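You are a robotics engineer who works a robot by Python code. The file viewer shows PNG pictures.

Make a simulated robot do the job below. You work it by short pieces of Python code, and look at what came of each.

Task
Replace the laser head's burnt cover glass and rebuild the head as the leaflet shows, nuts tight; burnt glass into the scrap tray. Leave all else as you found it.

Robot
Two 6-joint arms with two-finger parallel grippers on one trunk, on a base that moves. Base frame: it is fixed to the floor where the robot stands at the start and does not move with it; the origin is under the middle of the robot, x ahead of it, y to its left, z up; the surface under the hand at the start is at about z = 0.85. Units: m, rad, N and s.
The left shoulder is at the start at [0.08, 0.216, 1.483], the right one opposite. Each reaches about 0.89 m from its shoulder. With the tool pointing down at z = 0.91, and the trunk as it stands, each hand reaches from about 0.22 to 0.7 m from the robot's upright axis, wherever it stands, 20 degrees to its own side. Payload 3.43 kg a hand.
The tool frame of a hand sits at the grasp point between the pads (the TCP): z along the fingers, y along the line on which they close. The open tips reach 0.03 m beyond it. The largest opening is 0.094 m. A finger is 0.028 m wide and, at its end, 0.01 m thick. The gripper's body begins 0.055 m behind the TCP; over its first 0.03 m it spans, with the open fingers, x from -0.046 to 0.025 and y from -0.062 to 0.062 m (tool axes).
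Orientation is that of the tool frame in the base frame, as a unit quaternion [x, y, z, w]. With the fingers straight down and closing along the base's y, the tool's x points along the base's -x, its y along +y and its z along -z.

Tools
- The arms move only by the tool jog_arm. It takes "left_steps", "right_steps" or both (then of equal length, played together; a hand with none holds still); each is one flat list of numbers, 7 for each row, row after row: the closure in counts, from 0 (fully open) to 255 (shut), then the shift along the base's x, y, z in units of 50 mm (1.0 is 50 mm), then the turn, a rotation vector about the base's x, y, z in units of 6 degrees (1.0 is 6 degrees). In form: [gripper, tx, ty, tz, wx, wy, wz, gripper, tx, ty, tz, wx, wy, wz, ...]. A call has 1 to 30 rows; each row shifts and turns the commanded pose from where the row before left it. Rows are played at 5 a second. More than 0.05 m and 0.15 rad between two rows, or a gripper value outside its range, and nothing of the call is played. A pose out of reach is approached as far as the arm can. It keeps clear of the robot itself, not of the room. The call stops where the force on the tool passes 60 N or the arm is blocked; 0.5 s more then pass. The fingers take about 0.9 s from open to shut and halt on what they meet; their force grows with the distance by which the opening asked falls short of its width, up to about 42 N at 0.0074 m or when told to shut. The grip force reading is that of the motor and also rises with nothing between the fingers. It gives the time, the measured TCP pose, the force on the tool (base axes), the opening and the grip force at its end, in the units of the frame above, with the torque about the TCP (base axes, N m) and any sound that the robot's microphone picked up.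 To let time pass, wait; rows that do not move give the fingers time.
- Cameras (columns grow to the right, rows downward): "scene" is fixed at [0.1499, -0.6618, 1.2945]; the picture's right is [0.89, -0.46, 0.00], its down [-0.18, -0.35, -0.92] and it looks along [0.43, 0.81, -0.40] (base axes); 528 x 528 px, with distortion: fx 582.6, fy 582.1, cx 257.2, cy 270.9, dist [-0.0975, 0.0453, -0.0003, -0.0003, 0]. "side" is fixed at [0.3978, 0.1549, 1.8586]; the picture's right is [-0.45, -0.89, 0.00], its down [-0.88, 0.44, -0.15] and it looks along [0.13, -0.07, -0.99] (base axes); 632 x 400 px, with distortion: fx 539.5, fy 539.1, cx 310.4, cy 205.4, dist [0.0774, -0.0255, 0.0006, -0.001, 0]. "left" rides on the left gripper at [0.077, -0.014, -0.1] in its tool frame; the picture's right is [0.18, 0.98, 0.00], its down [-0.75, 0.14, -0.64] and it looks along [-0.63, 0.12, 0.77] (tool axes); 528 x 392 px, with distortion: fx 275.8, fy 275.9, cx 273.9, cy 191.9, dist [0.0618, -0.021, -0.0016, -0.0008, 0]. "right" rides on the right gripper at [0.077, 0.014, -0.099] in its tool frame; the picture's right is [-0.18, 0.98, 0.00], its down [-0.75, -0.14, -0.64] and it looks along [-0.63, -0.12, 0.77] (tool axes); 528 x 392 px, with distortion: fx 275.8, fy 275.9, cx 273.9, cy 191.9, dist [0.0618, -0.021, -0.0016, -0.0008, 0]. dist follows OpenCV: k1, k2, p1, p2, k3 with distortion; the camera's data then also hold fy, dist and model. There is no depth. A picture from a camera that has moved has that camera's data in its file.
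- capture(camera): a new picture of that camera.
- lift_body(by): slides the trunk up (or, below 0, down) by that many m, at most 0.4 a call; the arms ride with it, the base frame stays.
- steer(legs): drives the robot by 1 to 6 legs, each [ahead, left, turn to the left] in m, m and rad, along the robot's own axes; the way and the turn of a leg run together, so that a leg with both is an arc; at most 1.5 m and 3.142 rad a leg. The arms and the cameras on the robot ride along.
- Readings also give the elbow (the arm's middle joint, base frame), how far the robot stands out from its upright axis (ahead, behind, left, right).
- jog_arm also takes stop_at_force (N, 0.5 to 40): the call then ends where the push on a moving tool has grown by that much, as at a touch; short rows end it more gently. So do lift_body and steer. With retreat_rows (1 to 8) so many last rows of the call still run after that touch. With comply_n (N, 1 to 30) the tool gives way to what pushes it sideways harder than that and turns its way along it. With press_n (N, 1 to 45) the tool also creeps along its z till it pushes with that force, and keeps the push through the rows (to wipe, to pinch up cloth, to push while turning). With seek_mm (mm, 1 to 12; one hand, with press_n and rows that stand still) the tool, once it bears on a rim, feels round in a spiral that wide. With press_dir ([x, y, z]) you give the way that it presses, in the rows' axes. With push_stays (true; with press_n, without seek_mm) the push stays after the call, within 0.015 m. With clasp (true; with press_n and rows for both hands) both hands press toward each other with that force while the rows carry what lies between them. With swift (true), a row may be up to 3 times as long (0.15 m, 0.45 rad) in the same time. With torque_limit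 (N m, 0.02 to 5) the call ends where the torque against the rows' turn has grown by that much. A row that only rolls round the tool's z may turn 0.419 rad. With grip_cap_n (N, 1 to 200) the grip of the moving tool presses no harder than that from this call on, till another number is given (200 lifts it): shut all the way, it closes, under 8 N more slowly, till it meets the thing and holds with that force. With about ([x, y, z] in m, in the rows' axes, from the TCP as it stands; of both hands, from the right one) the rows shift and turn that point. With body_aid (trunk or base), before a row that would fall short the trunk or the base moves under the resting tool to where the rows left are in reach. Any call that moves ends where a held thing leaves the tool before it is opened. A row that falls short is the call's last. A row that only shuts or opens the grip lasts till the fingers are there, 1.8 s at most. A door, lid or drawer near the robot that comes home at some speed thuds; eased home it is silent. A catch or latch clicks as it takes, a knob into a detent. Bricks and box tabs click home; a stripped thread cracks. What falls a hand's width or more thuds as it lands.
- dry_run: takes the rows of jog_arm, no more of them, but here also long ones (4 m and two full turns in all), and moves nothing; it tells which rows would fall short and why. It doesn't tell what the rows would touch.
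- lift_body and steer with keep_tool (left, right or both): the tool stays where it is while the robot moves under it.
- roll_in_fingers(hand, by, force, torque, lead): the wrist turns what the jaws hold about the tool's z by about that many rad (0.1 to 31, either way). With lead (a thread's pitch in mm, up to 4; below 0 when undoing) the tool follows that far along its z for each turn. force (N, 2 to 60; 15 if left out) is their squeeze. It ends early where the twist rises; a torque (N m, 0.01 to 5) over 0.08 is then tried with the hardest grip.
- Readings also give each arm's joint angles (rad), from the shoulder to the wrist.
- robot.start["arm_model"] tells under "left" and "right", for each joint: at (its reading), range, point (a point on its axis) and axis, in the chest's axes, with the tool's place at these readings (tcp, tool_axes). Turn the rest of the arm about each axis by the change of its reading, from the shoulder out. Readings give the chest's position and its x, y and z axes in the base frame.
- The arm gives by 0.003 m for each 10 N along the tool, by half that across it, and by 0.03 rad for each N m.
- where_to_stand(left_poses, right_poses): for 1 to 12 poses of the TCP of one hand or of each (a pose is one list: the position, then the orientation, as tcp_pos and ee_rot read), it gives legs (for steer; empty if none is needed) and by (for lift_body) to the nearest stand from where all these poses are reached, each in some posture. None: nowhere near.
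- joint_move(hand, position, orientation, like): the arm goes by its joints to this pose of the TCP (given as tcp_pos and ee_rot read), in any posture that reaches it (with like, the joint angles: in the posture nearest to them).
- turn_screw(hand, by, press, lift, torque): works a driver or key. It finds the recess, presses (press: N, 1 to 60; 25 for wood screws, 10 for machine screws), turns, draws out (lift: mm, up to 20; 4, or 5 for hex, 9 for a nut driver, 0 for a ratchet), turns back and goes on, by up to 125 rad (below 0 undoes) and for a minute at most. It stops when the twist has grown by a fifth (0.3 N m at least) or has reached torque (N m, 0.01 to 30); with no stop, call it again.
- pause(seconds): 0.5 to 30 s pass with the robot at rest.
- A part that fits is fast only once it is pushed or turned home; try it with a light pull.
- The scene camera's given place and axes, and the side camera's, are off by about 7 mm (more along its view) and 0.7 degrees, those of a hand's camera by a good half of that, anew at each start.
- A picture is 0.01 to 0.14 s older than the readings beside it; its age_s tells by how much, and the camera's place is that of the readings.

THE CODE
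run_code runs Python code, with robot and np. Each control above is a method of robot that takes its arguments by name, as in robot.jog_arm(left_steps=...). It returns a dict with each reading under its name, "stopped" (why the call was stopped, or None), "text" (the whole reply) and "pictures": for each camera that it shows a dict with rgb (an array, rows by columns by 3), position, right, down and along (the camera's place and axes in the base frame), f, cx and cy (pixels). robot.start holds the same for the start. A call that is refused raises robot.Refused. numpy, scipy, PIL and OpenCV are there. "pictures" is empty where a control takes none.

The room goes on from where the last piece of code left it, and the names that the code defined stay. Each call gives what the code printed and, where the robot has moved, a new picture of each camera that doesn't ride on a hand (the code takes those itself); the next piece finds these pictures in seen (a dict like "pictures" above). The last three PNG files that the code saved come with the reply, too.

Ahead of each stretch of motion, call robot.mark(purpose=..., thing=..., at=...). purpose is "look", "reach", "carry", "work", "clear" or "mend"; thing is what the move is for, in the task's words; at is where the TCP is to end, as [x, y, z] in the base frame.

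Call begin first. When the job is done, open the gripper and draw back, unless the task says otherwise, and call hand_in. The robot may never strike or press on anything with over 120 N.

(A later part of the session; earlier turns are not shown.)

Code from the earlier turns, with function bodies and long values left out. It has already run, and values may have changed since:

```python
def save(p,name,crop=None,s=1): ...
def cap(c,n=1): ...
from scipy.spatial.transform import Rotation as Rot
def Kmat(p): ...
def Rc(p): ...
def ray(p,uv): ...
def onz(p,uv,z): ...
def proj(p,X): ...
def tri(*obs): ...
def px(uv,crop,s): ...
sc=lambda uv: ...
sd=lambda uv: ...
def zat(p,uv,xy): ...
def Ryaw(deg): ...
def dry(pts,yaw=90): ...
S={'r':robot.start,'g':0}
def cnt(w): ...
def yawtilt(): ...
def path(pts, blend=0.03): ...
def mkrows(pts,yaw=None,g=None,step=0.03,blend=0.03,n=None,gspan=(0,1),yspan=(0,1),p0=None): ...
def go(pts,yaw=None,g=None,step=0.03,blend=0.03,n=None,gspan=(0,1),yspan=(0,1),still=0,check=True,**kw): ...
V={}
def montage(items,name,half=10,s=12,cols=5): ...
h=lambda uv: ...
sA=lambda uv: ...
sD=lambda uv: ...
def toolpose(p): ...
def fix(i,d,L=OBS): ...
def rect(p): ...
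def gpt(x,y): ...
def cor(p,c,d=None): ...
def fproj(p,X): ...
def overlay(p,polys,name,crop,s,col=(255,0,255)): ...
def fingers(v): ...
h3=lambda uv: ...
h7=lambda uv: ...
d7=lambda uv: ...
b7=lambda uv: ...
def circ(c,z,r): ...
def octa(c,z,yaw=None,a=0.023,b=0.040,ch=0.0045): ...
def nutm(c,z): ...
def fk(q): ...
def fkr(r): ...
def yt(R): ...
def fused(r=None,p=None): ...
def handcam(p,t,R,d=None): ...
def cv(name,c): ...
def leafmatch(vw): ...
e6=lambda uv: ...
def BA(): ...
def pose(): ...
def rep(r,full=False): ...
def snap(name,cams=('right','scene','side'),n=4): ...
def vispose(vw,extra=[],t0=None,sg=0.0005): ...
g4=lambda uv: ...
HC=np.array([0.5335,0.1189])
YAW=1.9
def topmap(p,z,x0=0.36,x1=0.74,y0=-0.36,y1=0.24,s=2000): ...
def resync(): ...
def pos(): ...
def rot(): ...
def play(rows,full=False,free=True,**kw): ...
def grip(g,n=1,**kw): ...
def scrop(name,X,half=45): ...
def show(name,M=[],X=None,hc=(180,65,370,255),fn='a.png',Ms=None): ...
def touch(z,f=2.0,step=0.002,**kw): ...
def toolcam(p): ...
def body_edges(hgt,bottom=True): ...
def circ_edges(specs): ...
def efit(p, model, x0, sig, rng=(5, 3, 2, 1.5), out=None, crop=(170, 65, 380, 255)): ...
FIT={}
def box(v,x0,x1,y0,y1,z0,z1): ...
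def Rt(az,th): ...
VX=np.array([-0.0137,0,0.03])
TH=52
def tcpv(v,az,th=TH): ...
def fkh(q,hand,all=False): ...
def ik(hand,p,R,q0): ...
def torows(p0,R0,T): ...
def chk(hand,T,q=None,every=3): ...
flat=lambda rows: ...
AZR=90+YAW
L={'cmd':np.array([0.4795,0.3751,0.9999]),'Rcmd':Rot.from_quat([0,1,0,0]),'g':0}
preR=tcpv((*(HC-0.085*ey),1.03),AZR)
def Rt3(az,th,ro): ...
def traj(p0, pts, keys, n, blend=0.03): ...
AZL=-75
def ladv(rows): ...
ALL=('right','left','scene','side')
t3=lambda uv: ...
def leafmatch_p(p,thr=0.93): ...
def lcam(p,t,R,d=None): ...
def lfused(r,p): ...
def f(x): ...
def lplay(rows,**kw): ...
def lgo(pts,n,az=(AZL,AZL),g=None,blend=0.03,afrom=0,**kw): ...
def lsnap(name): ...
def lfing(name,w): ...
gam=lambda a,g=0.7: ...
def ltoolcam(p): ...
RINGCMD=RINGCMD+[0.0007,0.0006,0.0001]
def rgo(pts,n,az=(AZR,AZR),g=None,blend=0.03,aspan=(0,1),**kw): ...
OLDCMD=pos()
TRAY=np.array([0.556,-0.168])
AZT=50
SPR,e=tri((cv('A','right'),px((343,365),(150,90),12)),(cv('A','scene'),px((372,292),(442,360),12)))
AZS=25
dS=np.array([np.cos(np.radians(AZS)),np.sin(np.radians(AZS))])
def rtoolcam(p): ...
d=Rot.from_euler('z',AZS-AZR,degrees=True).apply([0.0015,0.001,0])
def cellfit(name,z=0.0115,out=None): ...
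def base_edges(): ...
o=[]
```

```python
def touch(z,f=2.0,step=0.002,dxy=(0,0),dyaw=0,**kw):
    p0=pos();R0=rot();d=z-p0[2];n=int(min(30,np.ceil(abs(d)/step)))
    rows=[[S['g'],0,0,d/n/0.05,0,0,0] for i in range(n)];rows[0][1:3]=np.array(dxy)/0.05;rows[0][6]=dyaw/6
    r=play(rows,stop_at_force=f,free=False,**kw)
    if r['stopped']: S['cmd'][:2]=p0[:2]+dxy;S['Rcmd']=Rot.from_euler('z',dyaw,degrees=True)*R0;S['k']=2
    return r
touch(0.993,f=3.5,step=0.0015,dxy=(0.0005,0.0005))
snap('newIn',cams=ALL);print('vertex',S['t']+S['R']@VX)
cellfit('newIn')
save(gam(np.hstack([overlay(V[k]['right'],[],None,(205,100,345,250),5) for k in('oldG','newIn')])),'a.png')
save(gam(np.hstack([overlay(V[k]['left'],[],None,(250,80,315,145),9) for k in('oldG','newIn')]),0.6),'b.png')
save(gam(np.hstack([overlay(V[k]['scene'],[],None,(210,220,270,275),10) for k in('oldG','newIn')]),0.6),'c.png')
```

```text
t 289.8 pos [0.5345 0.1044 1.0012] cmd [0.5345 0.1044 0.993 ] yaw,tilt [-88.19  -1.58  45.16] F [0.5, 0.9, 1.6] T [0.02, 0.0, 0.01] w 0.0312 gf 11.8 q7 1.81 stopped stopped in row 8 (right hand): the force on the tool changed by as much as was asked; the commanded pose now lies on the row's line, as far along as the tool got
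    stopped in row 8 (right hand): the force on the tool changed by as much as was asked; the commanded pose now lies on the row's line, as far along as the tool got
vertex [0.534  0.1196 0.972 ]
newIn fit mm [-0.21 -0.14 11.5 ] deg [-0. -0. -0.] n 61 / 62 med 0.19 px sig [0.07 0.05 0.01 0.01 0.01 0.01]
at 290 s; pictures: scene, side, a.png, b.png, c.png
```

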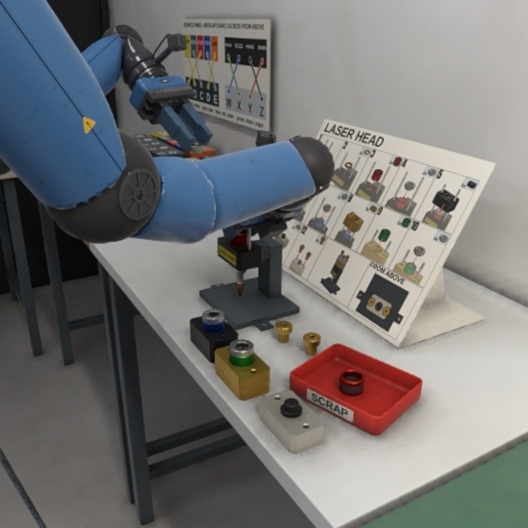

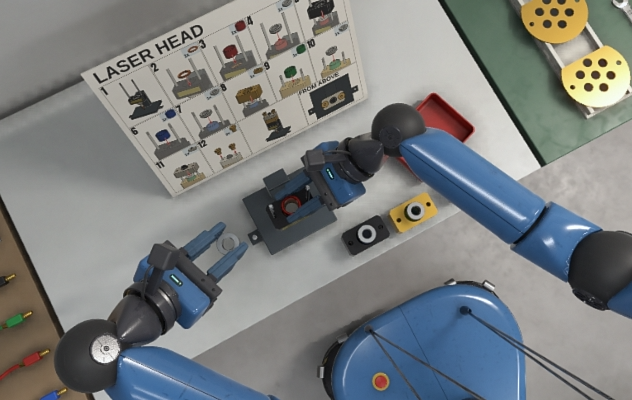

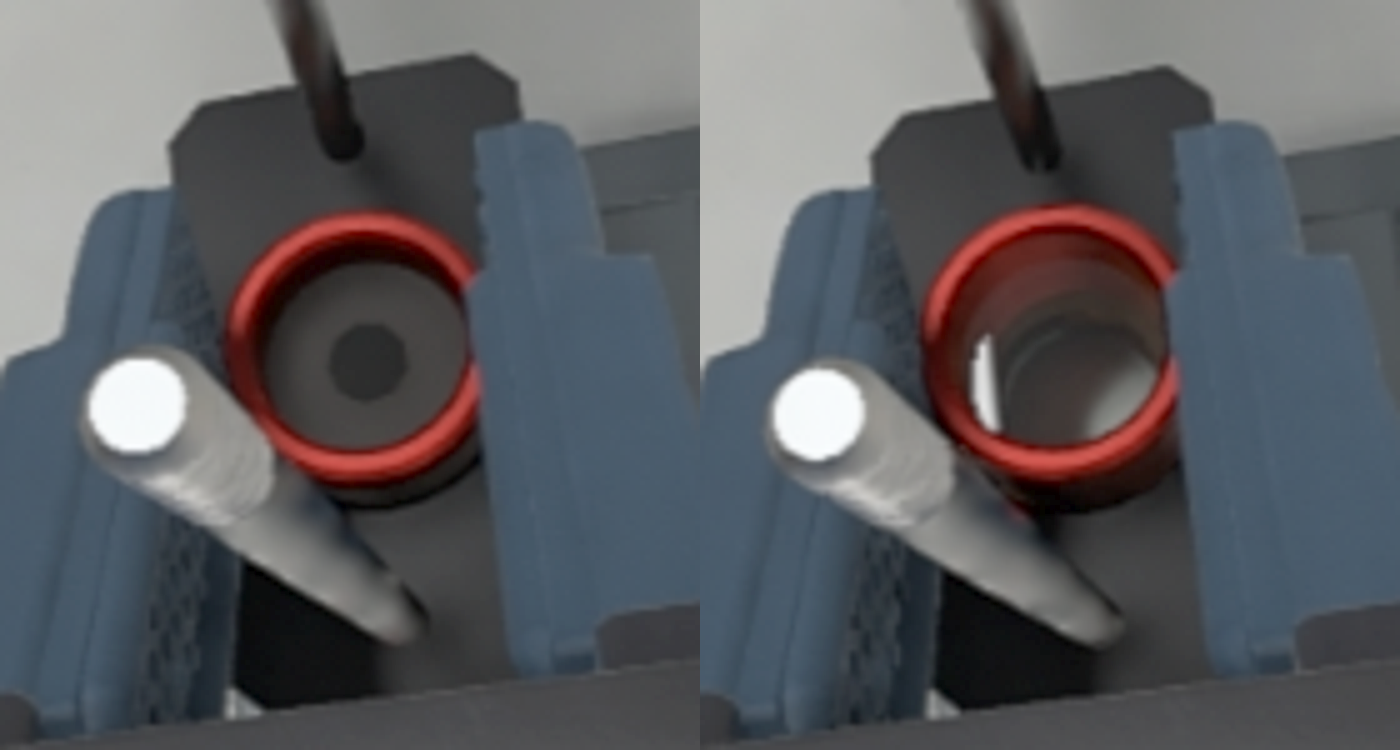

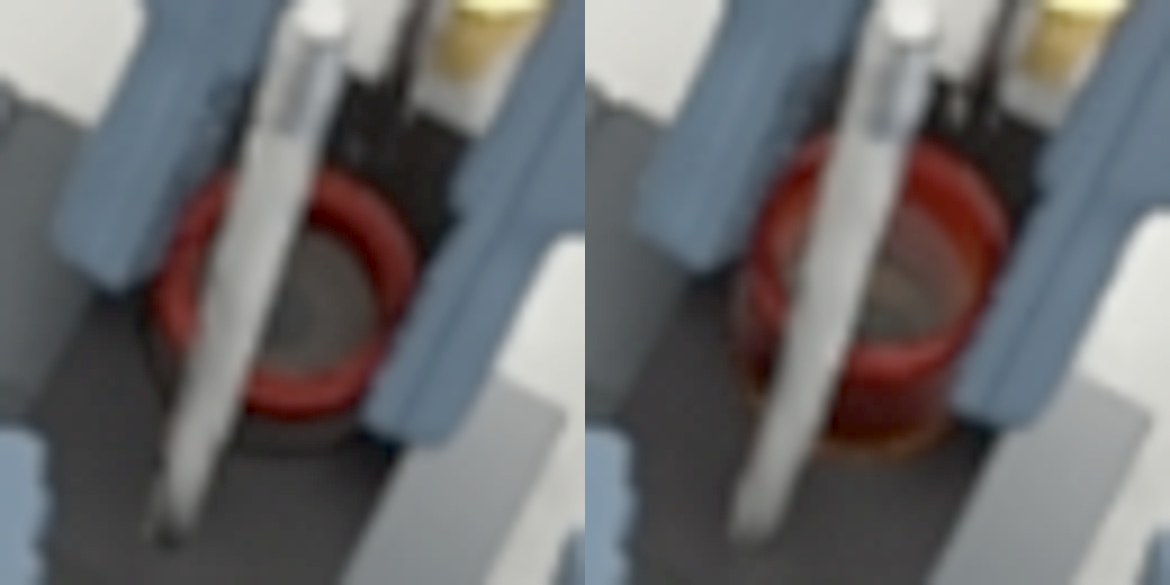

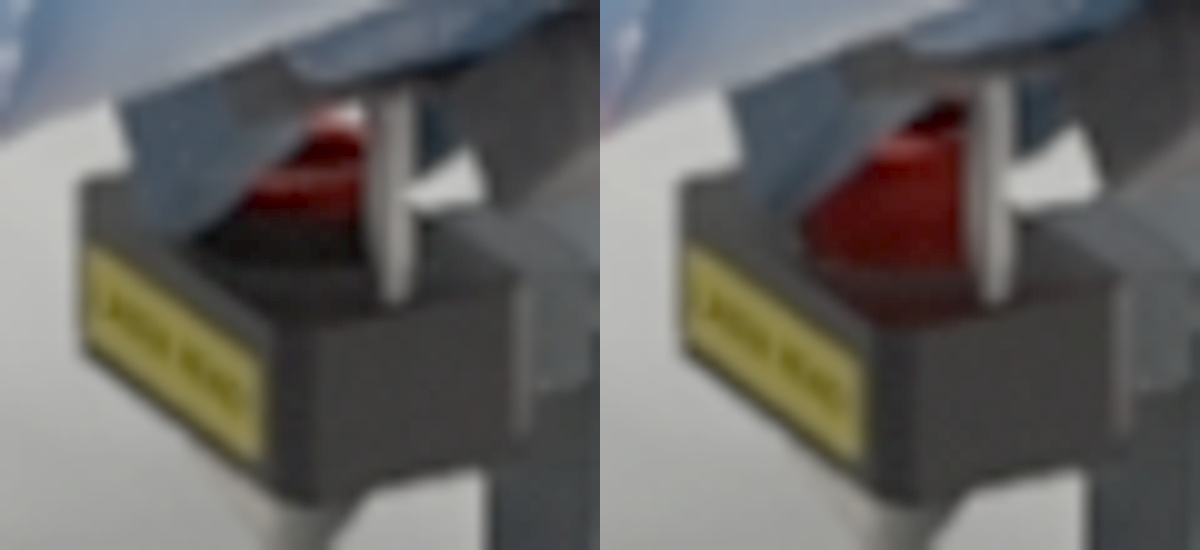

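```python
o=[]
for k in('old0','oldG','newIn'):
    v=V[k];vz=(v['t']+v['R']@VX)[2];dR=(Rt(AZR,TH)*Rot.from_matrix(v['R']).inv()).as_rotvec(degrees=True);print(k,'%.4f'%vz,end=' ')
    x=FIT['b'+k]=efit(rtoolcam(v['right']),base_edges(),[0,0,0.9645-vz,*dR],[.003,.003,.0002,.05,.05,.05])
    c_=cellfit(k);o.append(np.vstack([overlay(rtoolcam(v['right']),m,None,(235,130,320,215),7) for m in([],[circ(x,x[2],0.0175),circ(c_,x[2],0.016)])]))
save(gam(np.hstack(o),0.45),'a.png')
save(gam(np.hstack([overlay(V[k]['side'],[],None,(272,187,312,227),16) for k in('old0','oldG','newIn')]),0.5),'b.png')
```

```text
old0 0.9674 fit mm [-0.15 -0.4  -2.97] deg [ 0.03 -0.15 -0.26] n 37 / 37 med 0.10 px sig [0.11 0.1  0.16 0.04 0.04 0.04]
old0 fit mm [ 0.52  0.19 11.5 ] deg [-0. -0.  0.] n 62 / 62 med 0.40 px sig [0.06 0.07 0.01 0.01 0.01 0.01]
oldG 0.9674 fit mm [ 0.08 -1.09 -3.05] deg [0.24 0.29 0.19] n 37 / 37 med 0.11 px sig [0.14 0.11 0.18 0.04 0.04 0.04]
oldG fit mm [ 0.5  -0.68 11.5 ] deg [-0. -0.  0.] n 61 / 62 med 0.45 px sig [0.07 0.09 0.01 0.01 0.01 0.01]
newIn 0.9720 fit mm [-1.07 -0.38 -7.51] deg [-0.06 -0.1  -0.03] n 37 / 37 med 0.10 px sig [0.1  0.1  0.15 0.04 0.04 0.04]
newIn fit mm [-0.21 -0.14 11.5 ] deg [-0. -0. -0.] n 61 / 62 med 0.19 px sig [0.07 0.05 0.01 0.01 0.01 0.01]
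at 290 s; pictures: a.png, b.png
```

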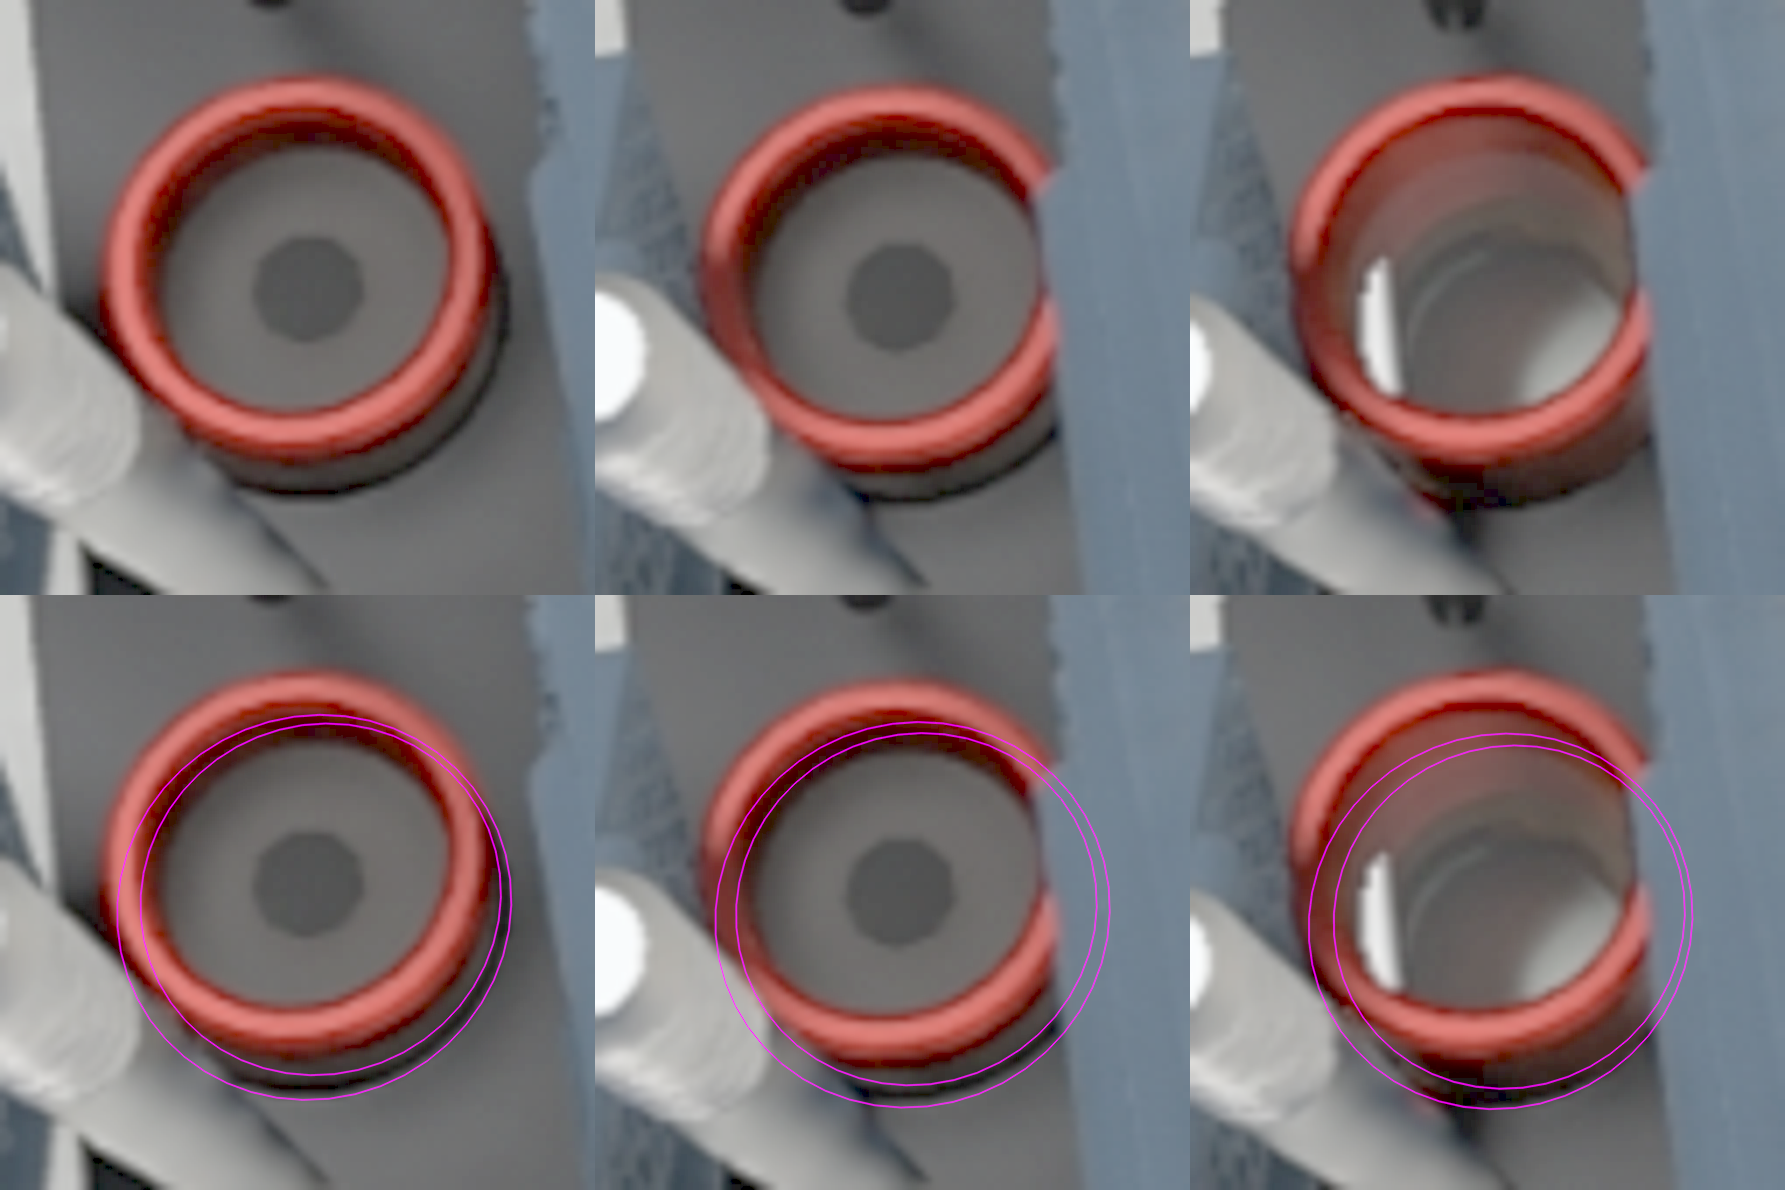

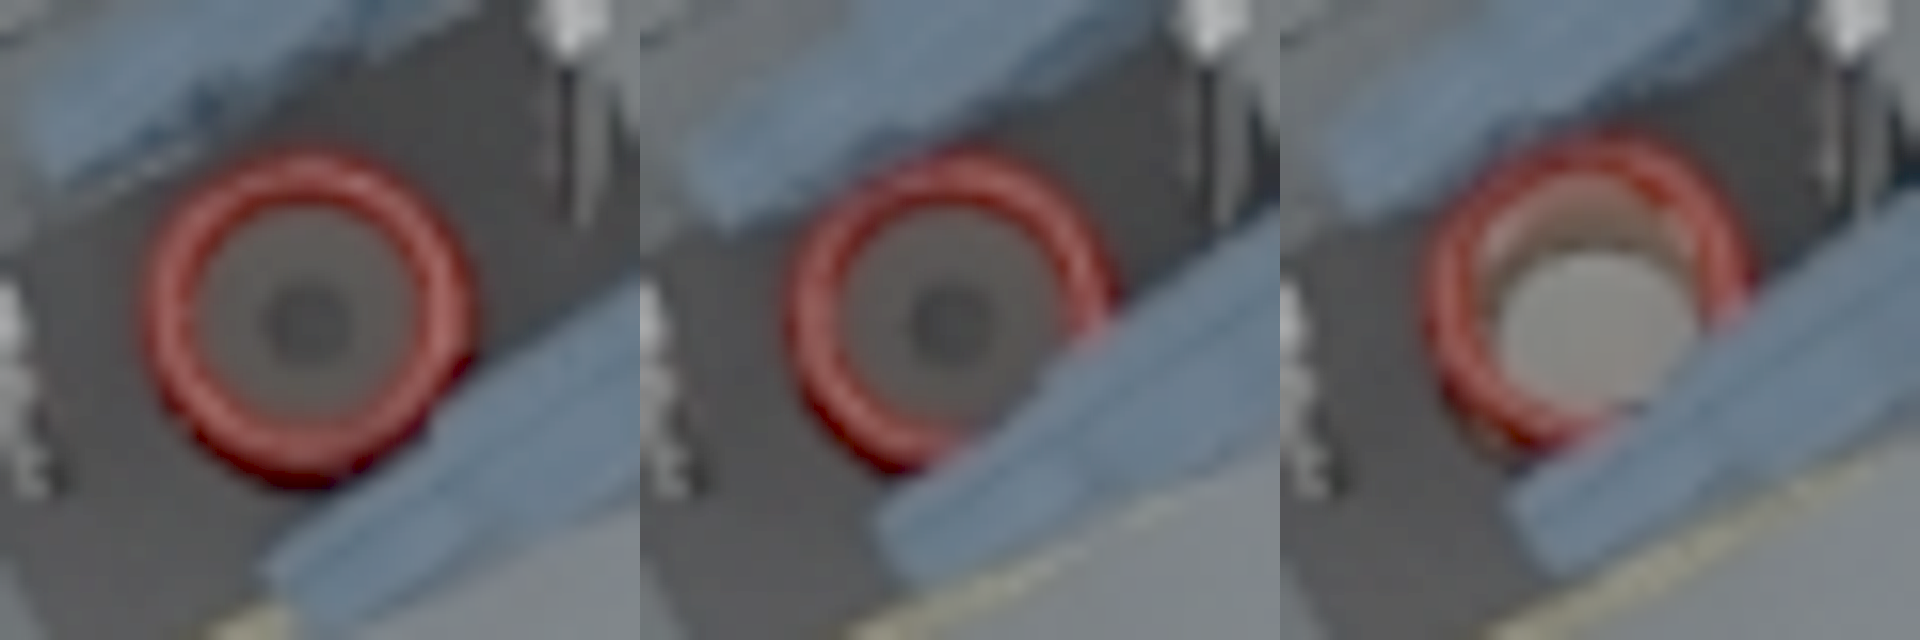

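```python
play([[255,-0.0005/0.05,0.0008/0.05,0.0003/0.05,0,0,0]],free=False)
touch(0.993,f=4,step=0.001)
snap('newIn2',cams=ALL);print('vertex',S['t']+S['R']@VX)
cellfit('newIn2')
save(gam(np.hstack([overlay(V[k]['right'],[],None,(205,100,345,250),5) for k in('oldG','newIn2')])),'a.png')
save(gam(np.hstack([overlay(V[k]['left'],[],None,(250,80,315,145),9) for k in('oldG','newIn2')]),0.6),'b.png')
save(gam(np.hstack([overlay(V[k]['scene'],[],None,(210,220,270,275),10) for k in('oldG','newIn2')]),0.6),'c.png')
```

```text
t 290.4 pos [0.533  0.1046 1.0011] cmd [0.534  0.1052 1.0015] yaw,tilt [-88.33  -1.57  45.16] F [0.0, -0.5, -0.5] T [-0.04, -0.02, 0.05] w 0.0312 gf 11.1 q7 1.815 stopped None
t 292.3 pos [0.5341 0.1052 0.9944] cmd [0.534  0.1052 0.993 ] yaw,tilt [-88.15  -1.53  45.17] F [0.4, 0.5, 2.6] T [0.03, -0.02, 0.07] w 0.0312 gf 11.2 q7 1.789 stopped None
vertex [0.5336 0.1204 0.9652]
newIn2 fit mm [-0.21 -0.16 11.5 ] deg [-0. -0.  0.] n 61 / 62 med 0.21 px sig [0.08 0.06 0.01 0.01 0.01 0.01]
at 292 s; pictures: scene, side, a.png, b.png, c.png
```

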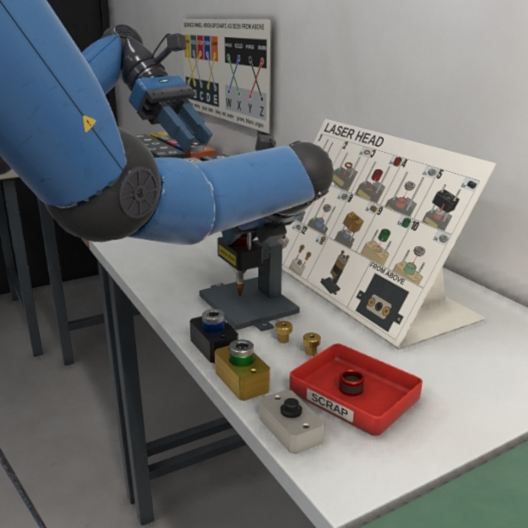

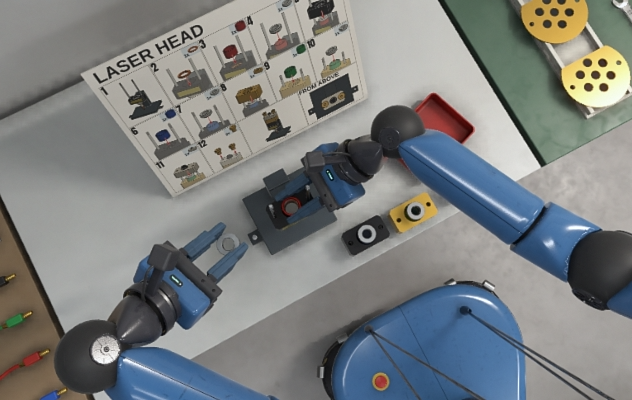

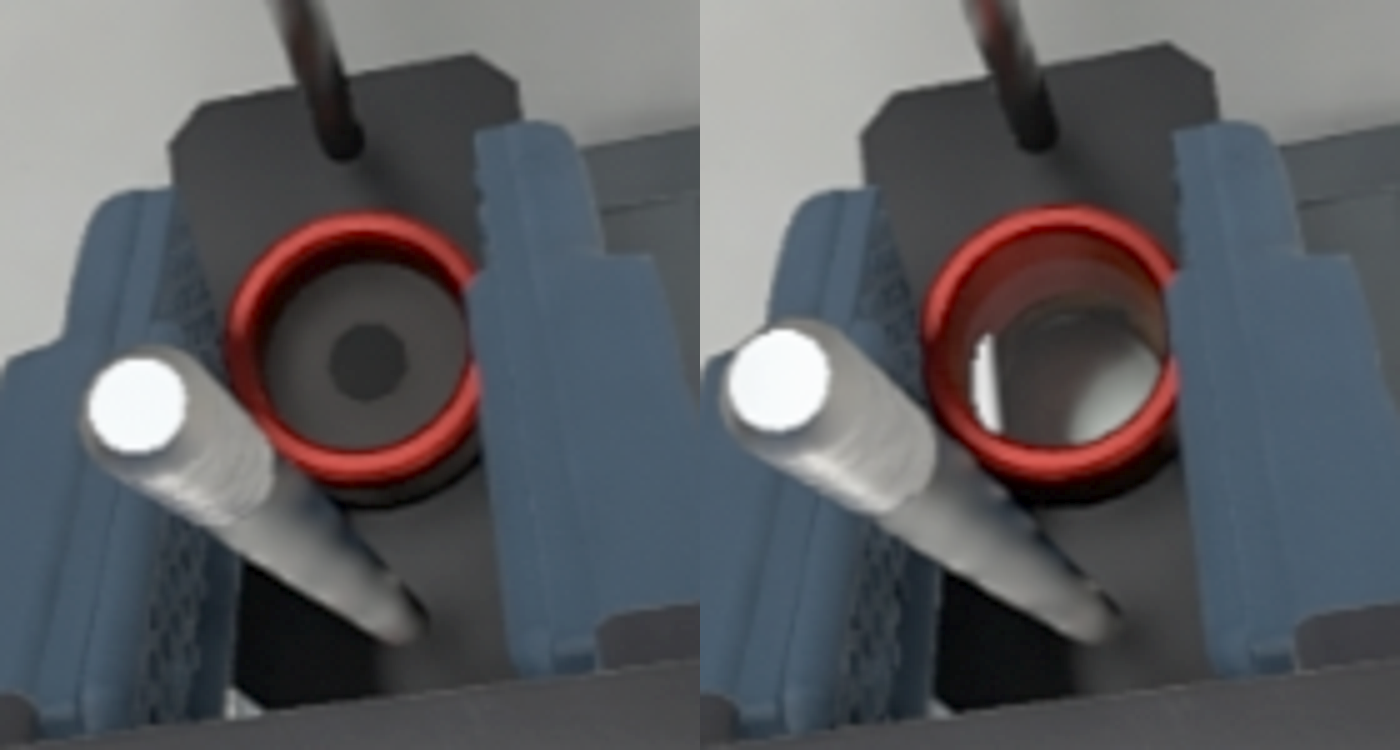

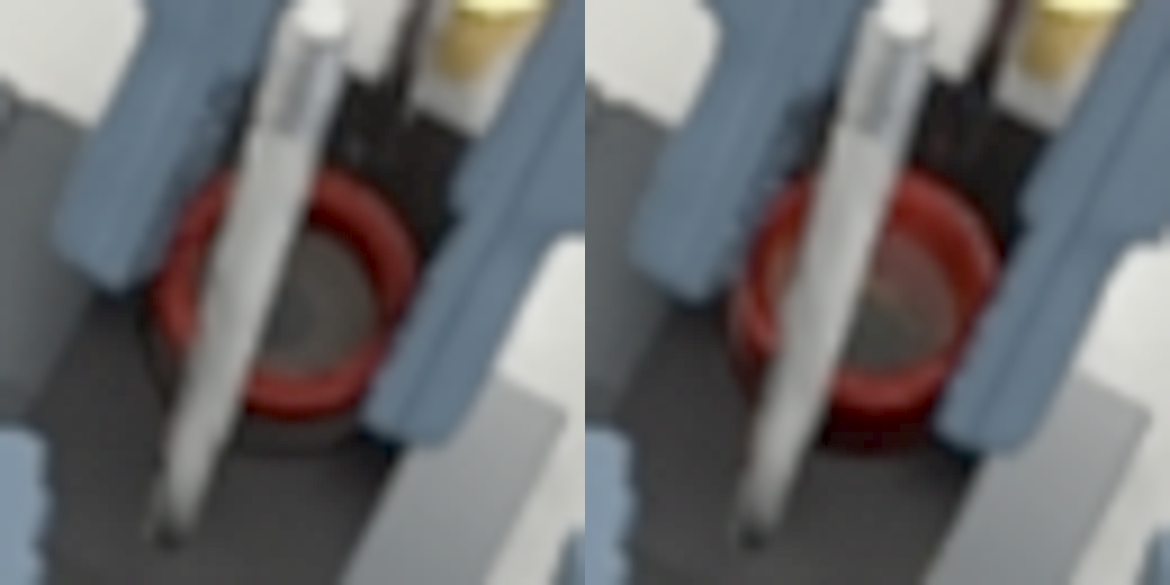

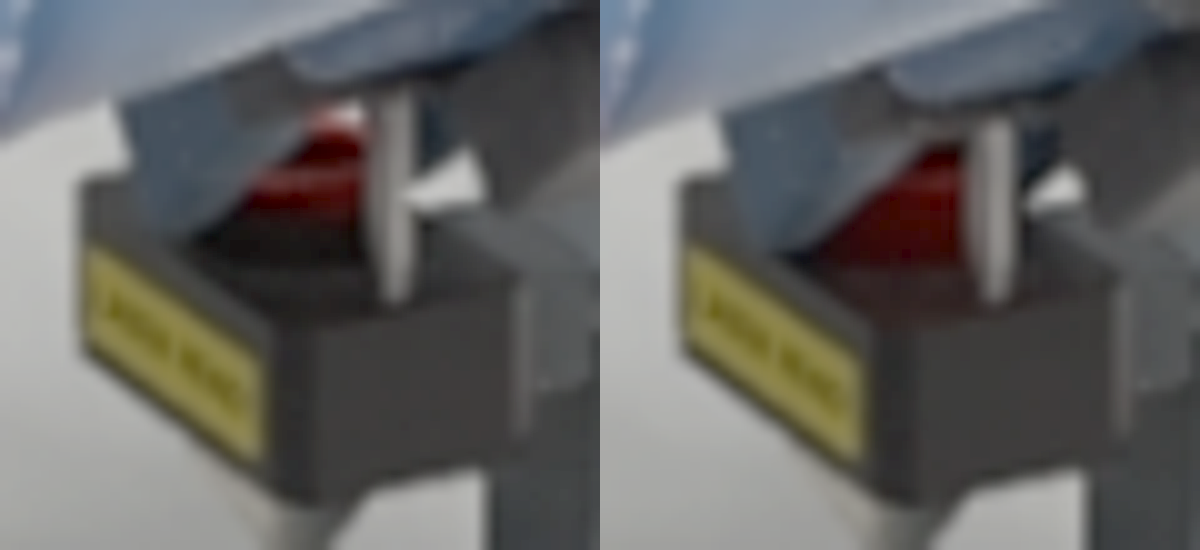

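```python
robot.mark(purpose='clear',thing='new cover glass',at=[float(x) for x in preR])
grip(cnt(0.043))
rgo([pos()+[0,-0.002,0.022],preR],9,blend=0.015)
snap('pre2',cams=ALL);vispose('pre2',t0=(S['cmd']+S['t'])/2)
robot.mark(purpose='carry',thing='ring, onto the new cover glass',at=[float(x) for x in RINGCMD])
lgo([np.r_[RINGCMD[:2],1.13],RINGCMD+[0,0,0.012]],14,az=(-68,AZL),blend=0.018) if False else None
T=traj(L['cmd'],[np.r_[RINGCMD[:2],1.13],RINGCMD+[0,0,0.012]],[(0,-68,TH,0,255),(0.42,AZL,TH,0,255),(1,AZL,TH,0,255)],14,0.018)
lplay(torows(L['cmd'],L['Rcmd'],T))
cl=lsnap('ringLow')
def ringfit(name,out=None):
    print(name,end=' ');return efit(ltoolcam(V[name]['left']),circ_edges([(0.0158,-0.0005,200,330),(0.0087,-0.0007,0,360)]),[0,0,0.006,0,0,0],[.003,.003,1e-5,.01,.01,.01],rng=(3,2,1.5),out=out,crop=(215,110,345,250))
def lbase_edges():
    Ps,Ts=base_edges();o=octa(np.zeros(2),0,yaw=YAW,ch=0.005);Ps=[];Ts=[]
    def seg(a,b,lo,hi):
        L_=np.linalg.norm(b-a)
        for t in np.linspace(lo,hi,max(3,int(L_*(hi-lo)/0.0008))): Ps.append(a+t*(b-a));Ts.append((b-a)/L_)
    seg(o[6],o[7],.15,.85);seg(o[6],o[5],.04,.38);seg(o[6],o[5],.75,.88);seg(o[7],o[8],.02,.1)
    return np.array(Ps),np.array(Ts)
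def lbasefit(k,out=None):
    v=V[k];vz=(v['tl']+v['Rl']@VX)[2];dR=(Rt(AZL,TH)*Rot.from_matrix(v['Rl']).inv()).as_rotvec(degrees=True);print(' base',k,'%.4f'%vz,end=' ')
    return efit(ltoolcam(v['left']),lbase_edges(),[0,0,0.9645-vz,*dR],[.003,.003,.0002,.05,.05,.05],out=out,crop=(215,110,345,250))
o=[];o2=[]
for k in('ring0','ringG','ringUp','ringLow'): ringfit(k,o);lbasefit(k,o2)
save(gam(np.vstack([np.hstack(o[1:]),np.hstack(o2[1:])])),'a.png')
save(gam(np.hstack([overlay(V[k]['side'],[],None,(272,187,312,227),11) for k in('ring0','ringUp','ringLow','pre2')]),0.6),'b.png')
save(gam(np.hstack([overlay(cv('pre2','right'),[circ(HC,0.9785,0.016)],None,(210,0,340,140),5),overlay(V['ringLow']['right'],[],None,(210,0,340,140),5)])),'c.png')
```

```text
t 293.1 pos [0.5356 0.1046 0.9937] cmd [0.534  0.1052 0.993 ] yaw,tilt [-88.18  -1.47  45.29] F [-0.2, 0.1, 3.4] T [0.05, 0.02, 0.03] w 0.0431 gf 0.1 q7 1.787 stopped None
    right_mean force: [0.11, 0.26, 2.75]
max step 0.015 m, 0.000 rad
t 295.4 pos [0.5363 0.0178 1.0582] cmd [0.5368 0.0187 1.0593] yaw,tilt [-88.2  -1.5  45.2] F [0.2, -0.2, 0.1] T [-0.02, -0.01, 0.02] w 0.0431 gf 0.1 q7 1.885 stopped None
vis pre2 7 [0.5366 0.0178 1.0583] [-88.27  -1.45  45.19] sig [0.0003 0.0003 0.0004] rms 0.33
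max step 0.018 m, 0.024 rad
L t 298.6 pos [0.5302 0.1341 1.0213] cmd [0.5304 0.1335 1.0217] dR [-0.09 -0.4   0.07] F [0.3, 0.0, 0.1] None w 0.0308 gf 10.7 stopped None
left vis 7 [0.5302 0.1343 1.0213] vertex [0.5343 0.1196 0.9921]
ring0 fit mm [-0.76 -0.13  6.  ] deg [-0.  0.  0.] n 87 / 98 med 0.11 px sig [0.05 0.04 0.01 0.01 0.01 0.01]
 base ring0 0.9801 fit mm [ -1.23   0.54 -15.61] deg [0.01 0.14 0.21] n 33 / 33 med 0.08 px sig [0.09 0.1  0.14 0.04 0.04 0.04]
ringG fit mm [-0.14  0.37  6.  ] deg [-0.  0. -0.] n 92 / 98 med 0.19 px sig [0.05 0.04 0.01 0.01 0.01 0.01]
 base ringG 0.9805 fit mm [ -2.21   0.66 -15.97] deg [0.02 0.03 0.21] n 33 / 33 med 0.10 px sig [0.09 0.1  0.14 0.04 0.04 0.04]
ringUp fit mm [-0.12  0.27  6.  ] deg [-0.  0. -0.] n 98 / 98 med 0.20 px sig [0.05 0.04 0.01 0.01 0.01 0.01]
 base ringUp 0.9984 fit mm [ -1.49   0.51 -33.92] deg [0.   0.04 0.18] n 33 / 33 med 0.02 px sig [0.1  0.09 0.14 0.04 0.04 0.04]
ringLow fit mm [-0.1   0.19  6.  ] deg [-0.  0. -0.] n 92 / 98 med 0.20 px sig [0.05 0.04 0.01 0.01 0.01 0.01]
 base ringLow 0.9921 fit mm [ -1.6   -0.2  -27.59] deg [ 0.07  0.36 -0.09] n 33 / 33 med 0.10 px sig [0.1  0.09 0.14 0.04 0.04 0.04]
at 299 s; pictures: scene, side, a.png, b.png, c.png
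```

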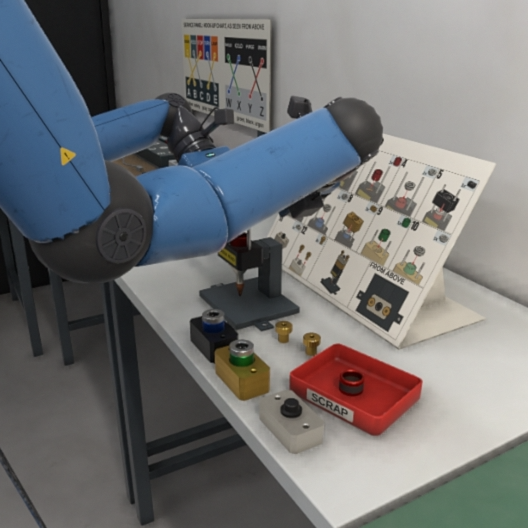

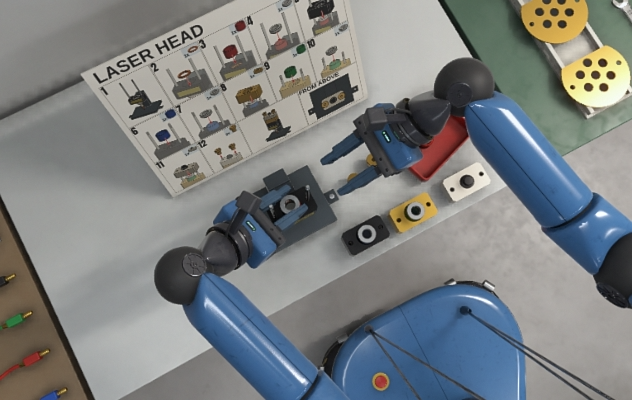

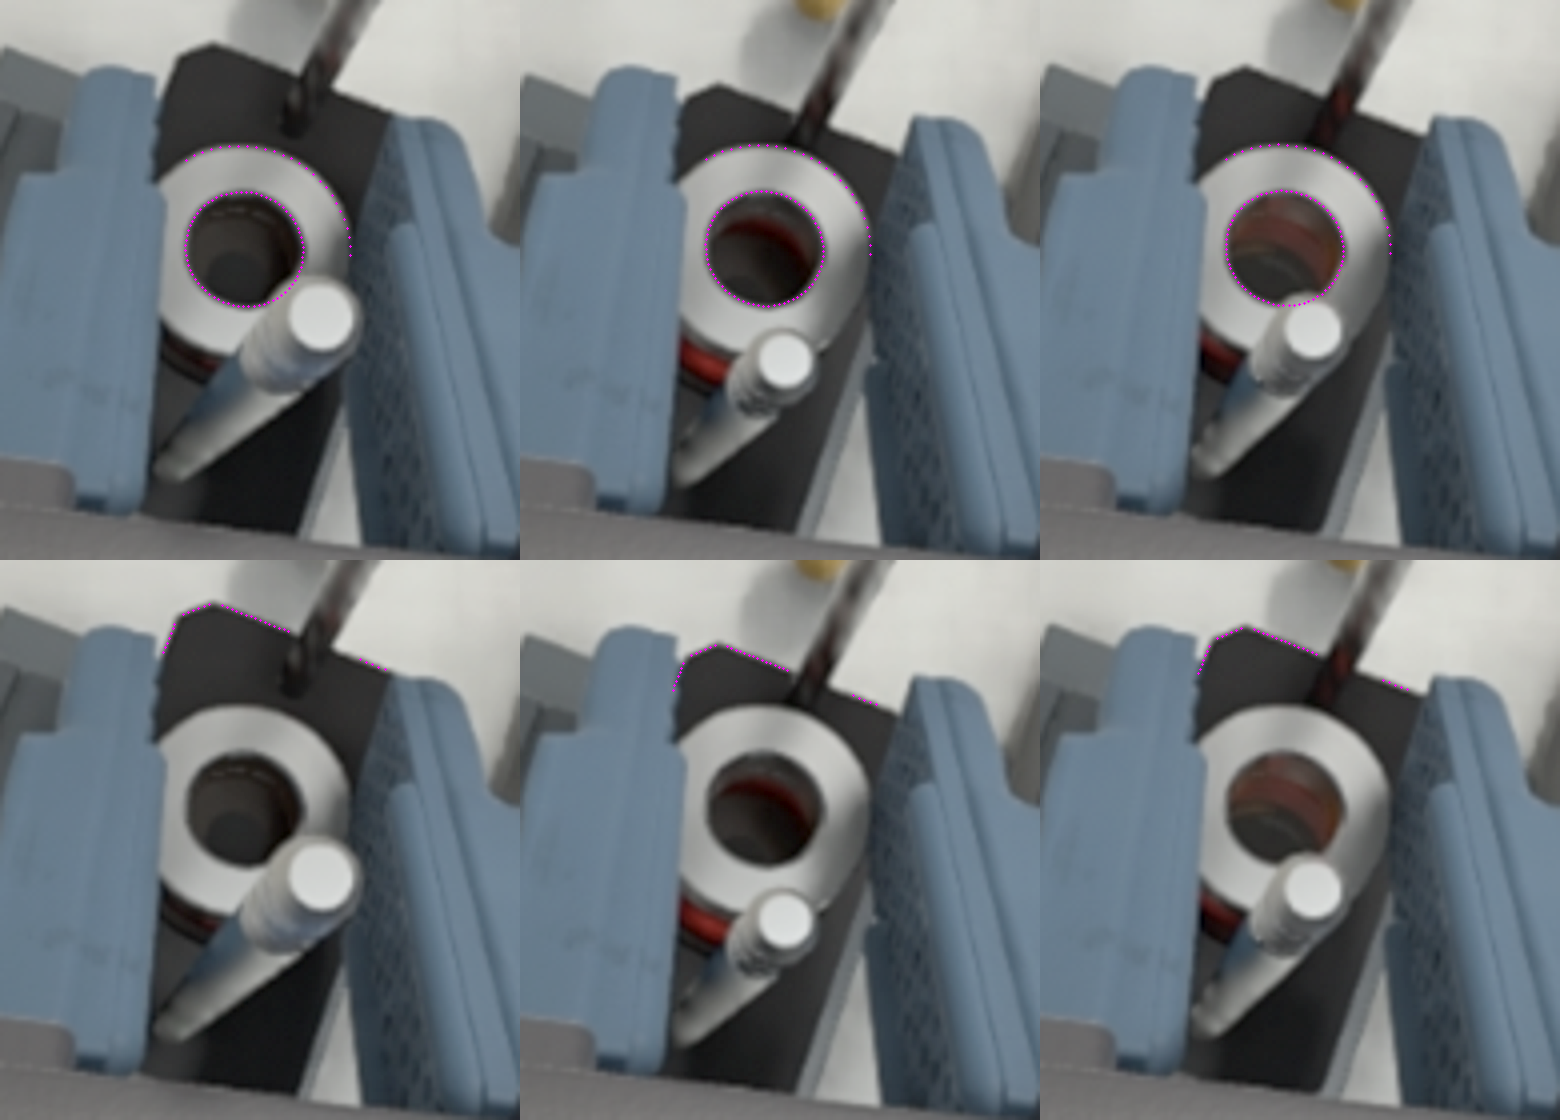

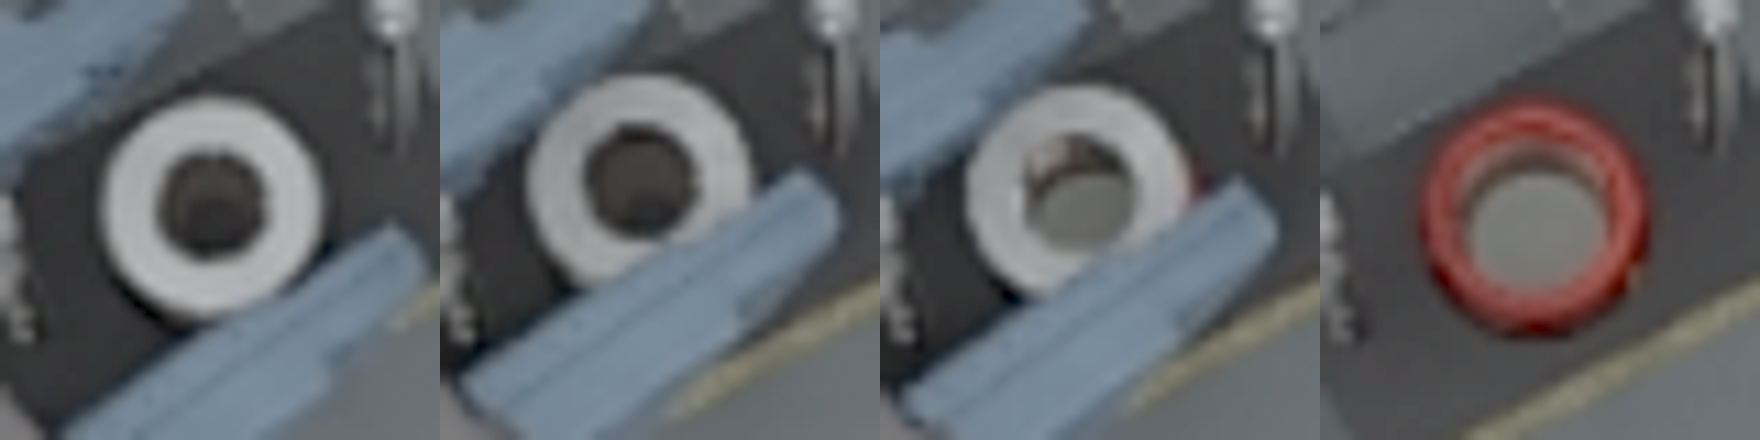

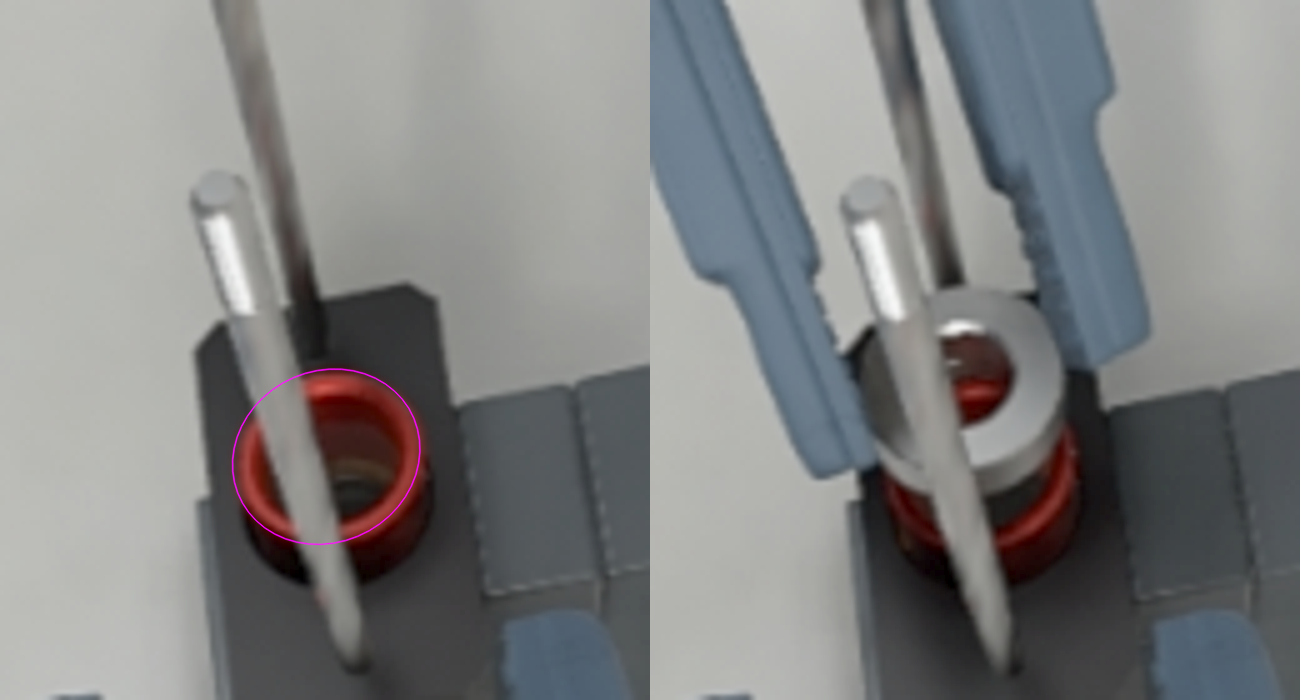

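```python
def sidefit(name,specs,z,c=None,red=False):
    p=cv(name,'side');c=HC if c is None else c;print('side',name,end=' ')
    if red:
        a=p['rgb'].astype(float);p=dict(p,rgb=np.dstack([np.clip((a[...,0]-(a[...,1]+a[...,2])/2)/110,0,1)**2*255]*3).astype(np.uint8))
    return efit(p,circ_edges(specs),[*c,z,0,0,0],[.003,.003,1e-5,.01,.01,.01],rng=(1.5,1.2,1.0))
a0=sidefit('ring0',[(0.016,0,-100,130)],0.9855);a1=sidefit('ringLow',[(0.016,0,-70,130)],0.9975)
b0=sidefit('old0',[(0.0163,0,-100,100)],0.9785,red=True);b1=sidefit('pre2',[(0.0163,0,-100,100)],0.9785,red=True)
d=(a0-a1+b1-b0)[:2];print(d)
d=0.6*d+0.4*(np.array([-0.001,-0.00106])+(b1-b0)[:2]);print(d)
assert np.linalg.norm(d)<0.0025
p0=L['cmd'].copy()
rows=[[255,d[0]/0.05,d[1]/0.05,-0.002/0.05,0,0,0]]+[[255,0,0,-0.0014/0.05,0,0,0]]*9
r=lplay(rows,stop_at_force=2.5)
if r['stopped']: L['cmd']=np.r_[p0[:2]+d,L['t'][2]]
cl=lsnap('ringIn');ringfit('ringIn');lbasefit('ringIn');sidefit('ringIn',[(0.016,0,-70,130)],0.9855)
save(gam(np.hstack([overlay(V[k]['right'],[],None,(210,0,340,140),5) for k in('ringG','ringIn')])),'a.png')
save(gam(np.hstack([overlay(V[k]['scene'],[],None,(210,220,270,275),10) for k in('ringG','ringIn')]),0.6),'c.png')
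```

```text
side ring0 fit mm [533.66 118.94 985.5 ] deg [-0. -0. -0.] n 46 / 46 med 0.09 px sig [0.15 0.13 0.01 0.01 0.01 0.01]
side ringLow fit mm [534.18 120.43 997.5 ] deg [-0. -0. -0.] n 40 / 40 med 0.10 px sig [0.18 0.15 0.01 0.01 0.01 0.01]
side old0 fit mm [534.25 119.3  978.5 ] deg [-0.  0. -0.] n 40 / 40 med 0.10 px sig [0.15 0.16 0.01 0.01 0.01 0.01]
side pre2 fit mm [534.23 118.81 978.5 ] deg [-0.  0. -0.] n 40 / 40 med 0.10 px sig [0.15 0.15 0.01 0.01 0.01 0.01]
[-0.0005 -0.002 ]
[-0.0007 -0.0018]
L t 301.3 pos [0.5306 0.1322 1.0089] cmd [0.5297 0.1317 1.0071] dR [-0.09 -0.47  0.16] F [0.2, 0.6, 1.7] None w 0.0308 gf 10.5 stopped stopped in row 10 (left hand): the force on the tool changed by as much as was asked; the commanded pose now lies on the row's line, as far along as the tool got
left vis 6 [0.5299 0.1324 1.009 ] vertex [0.5341 0.1177 0.9797]
ringIn fit mm [-0.24  0.18  6.  ] deg [-0.  0. -0.] n 87 / 98 med 0.20 px sig [0.06 0.05 0.01 0.01 0.01 0.01]
 base ringIn 0.9797 fit mm [ -1.34   1.58 -15.24] deg [ 0.05  0.46 -0.15] n 33 / 33 med 0.10 px sig [0.09 0.09 0.14 0.04 0.04 0.04]
side ringIn fit mm [533.86 118.58 985.5 ] deg [-0. -0.  0.] n 40 / 40 med 0.11 px sig [0.16 0.15 0.01 0.01 0.01 0.01]
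at 301 s; pictures: scene, side, a.png, c.png
```

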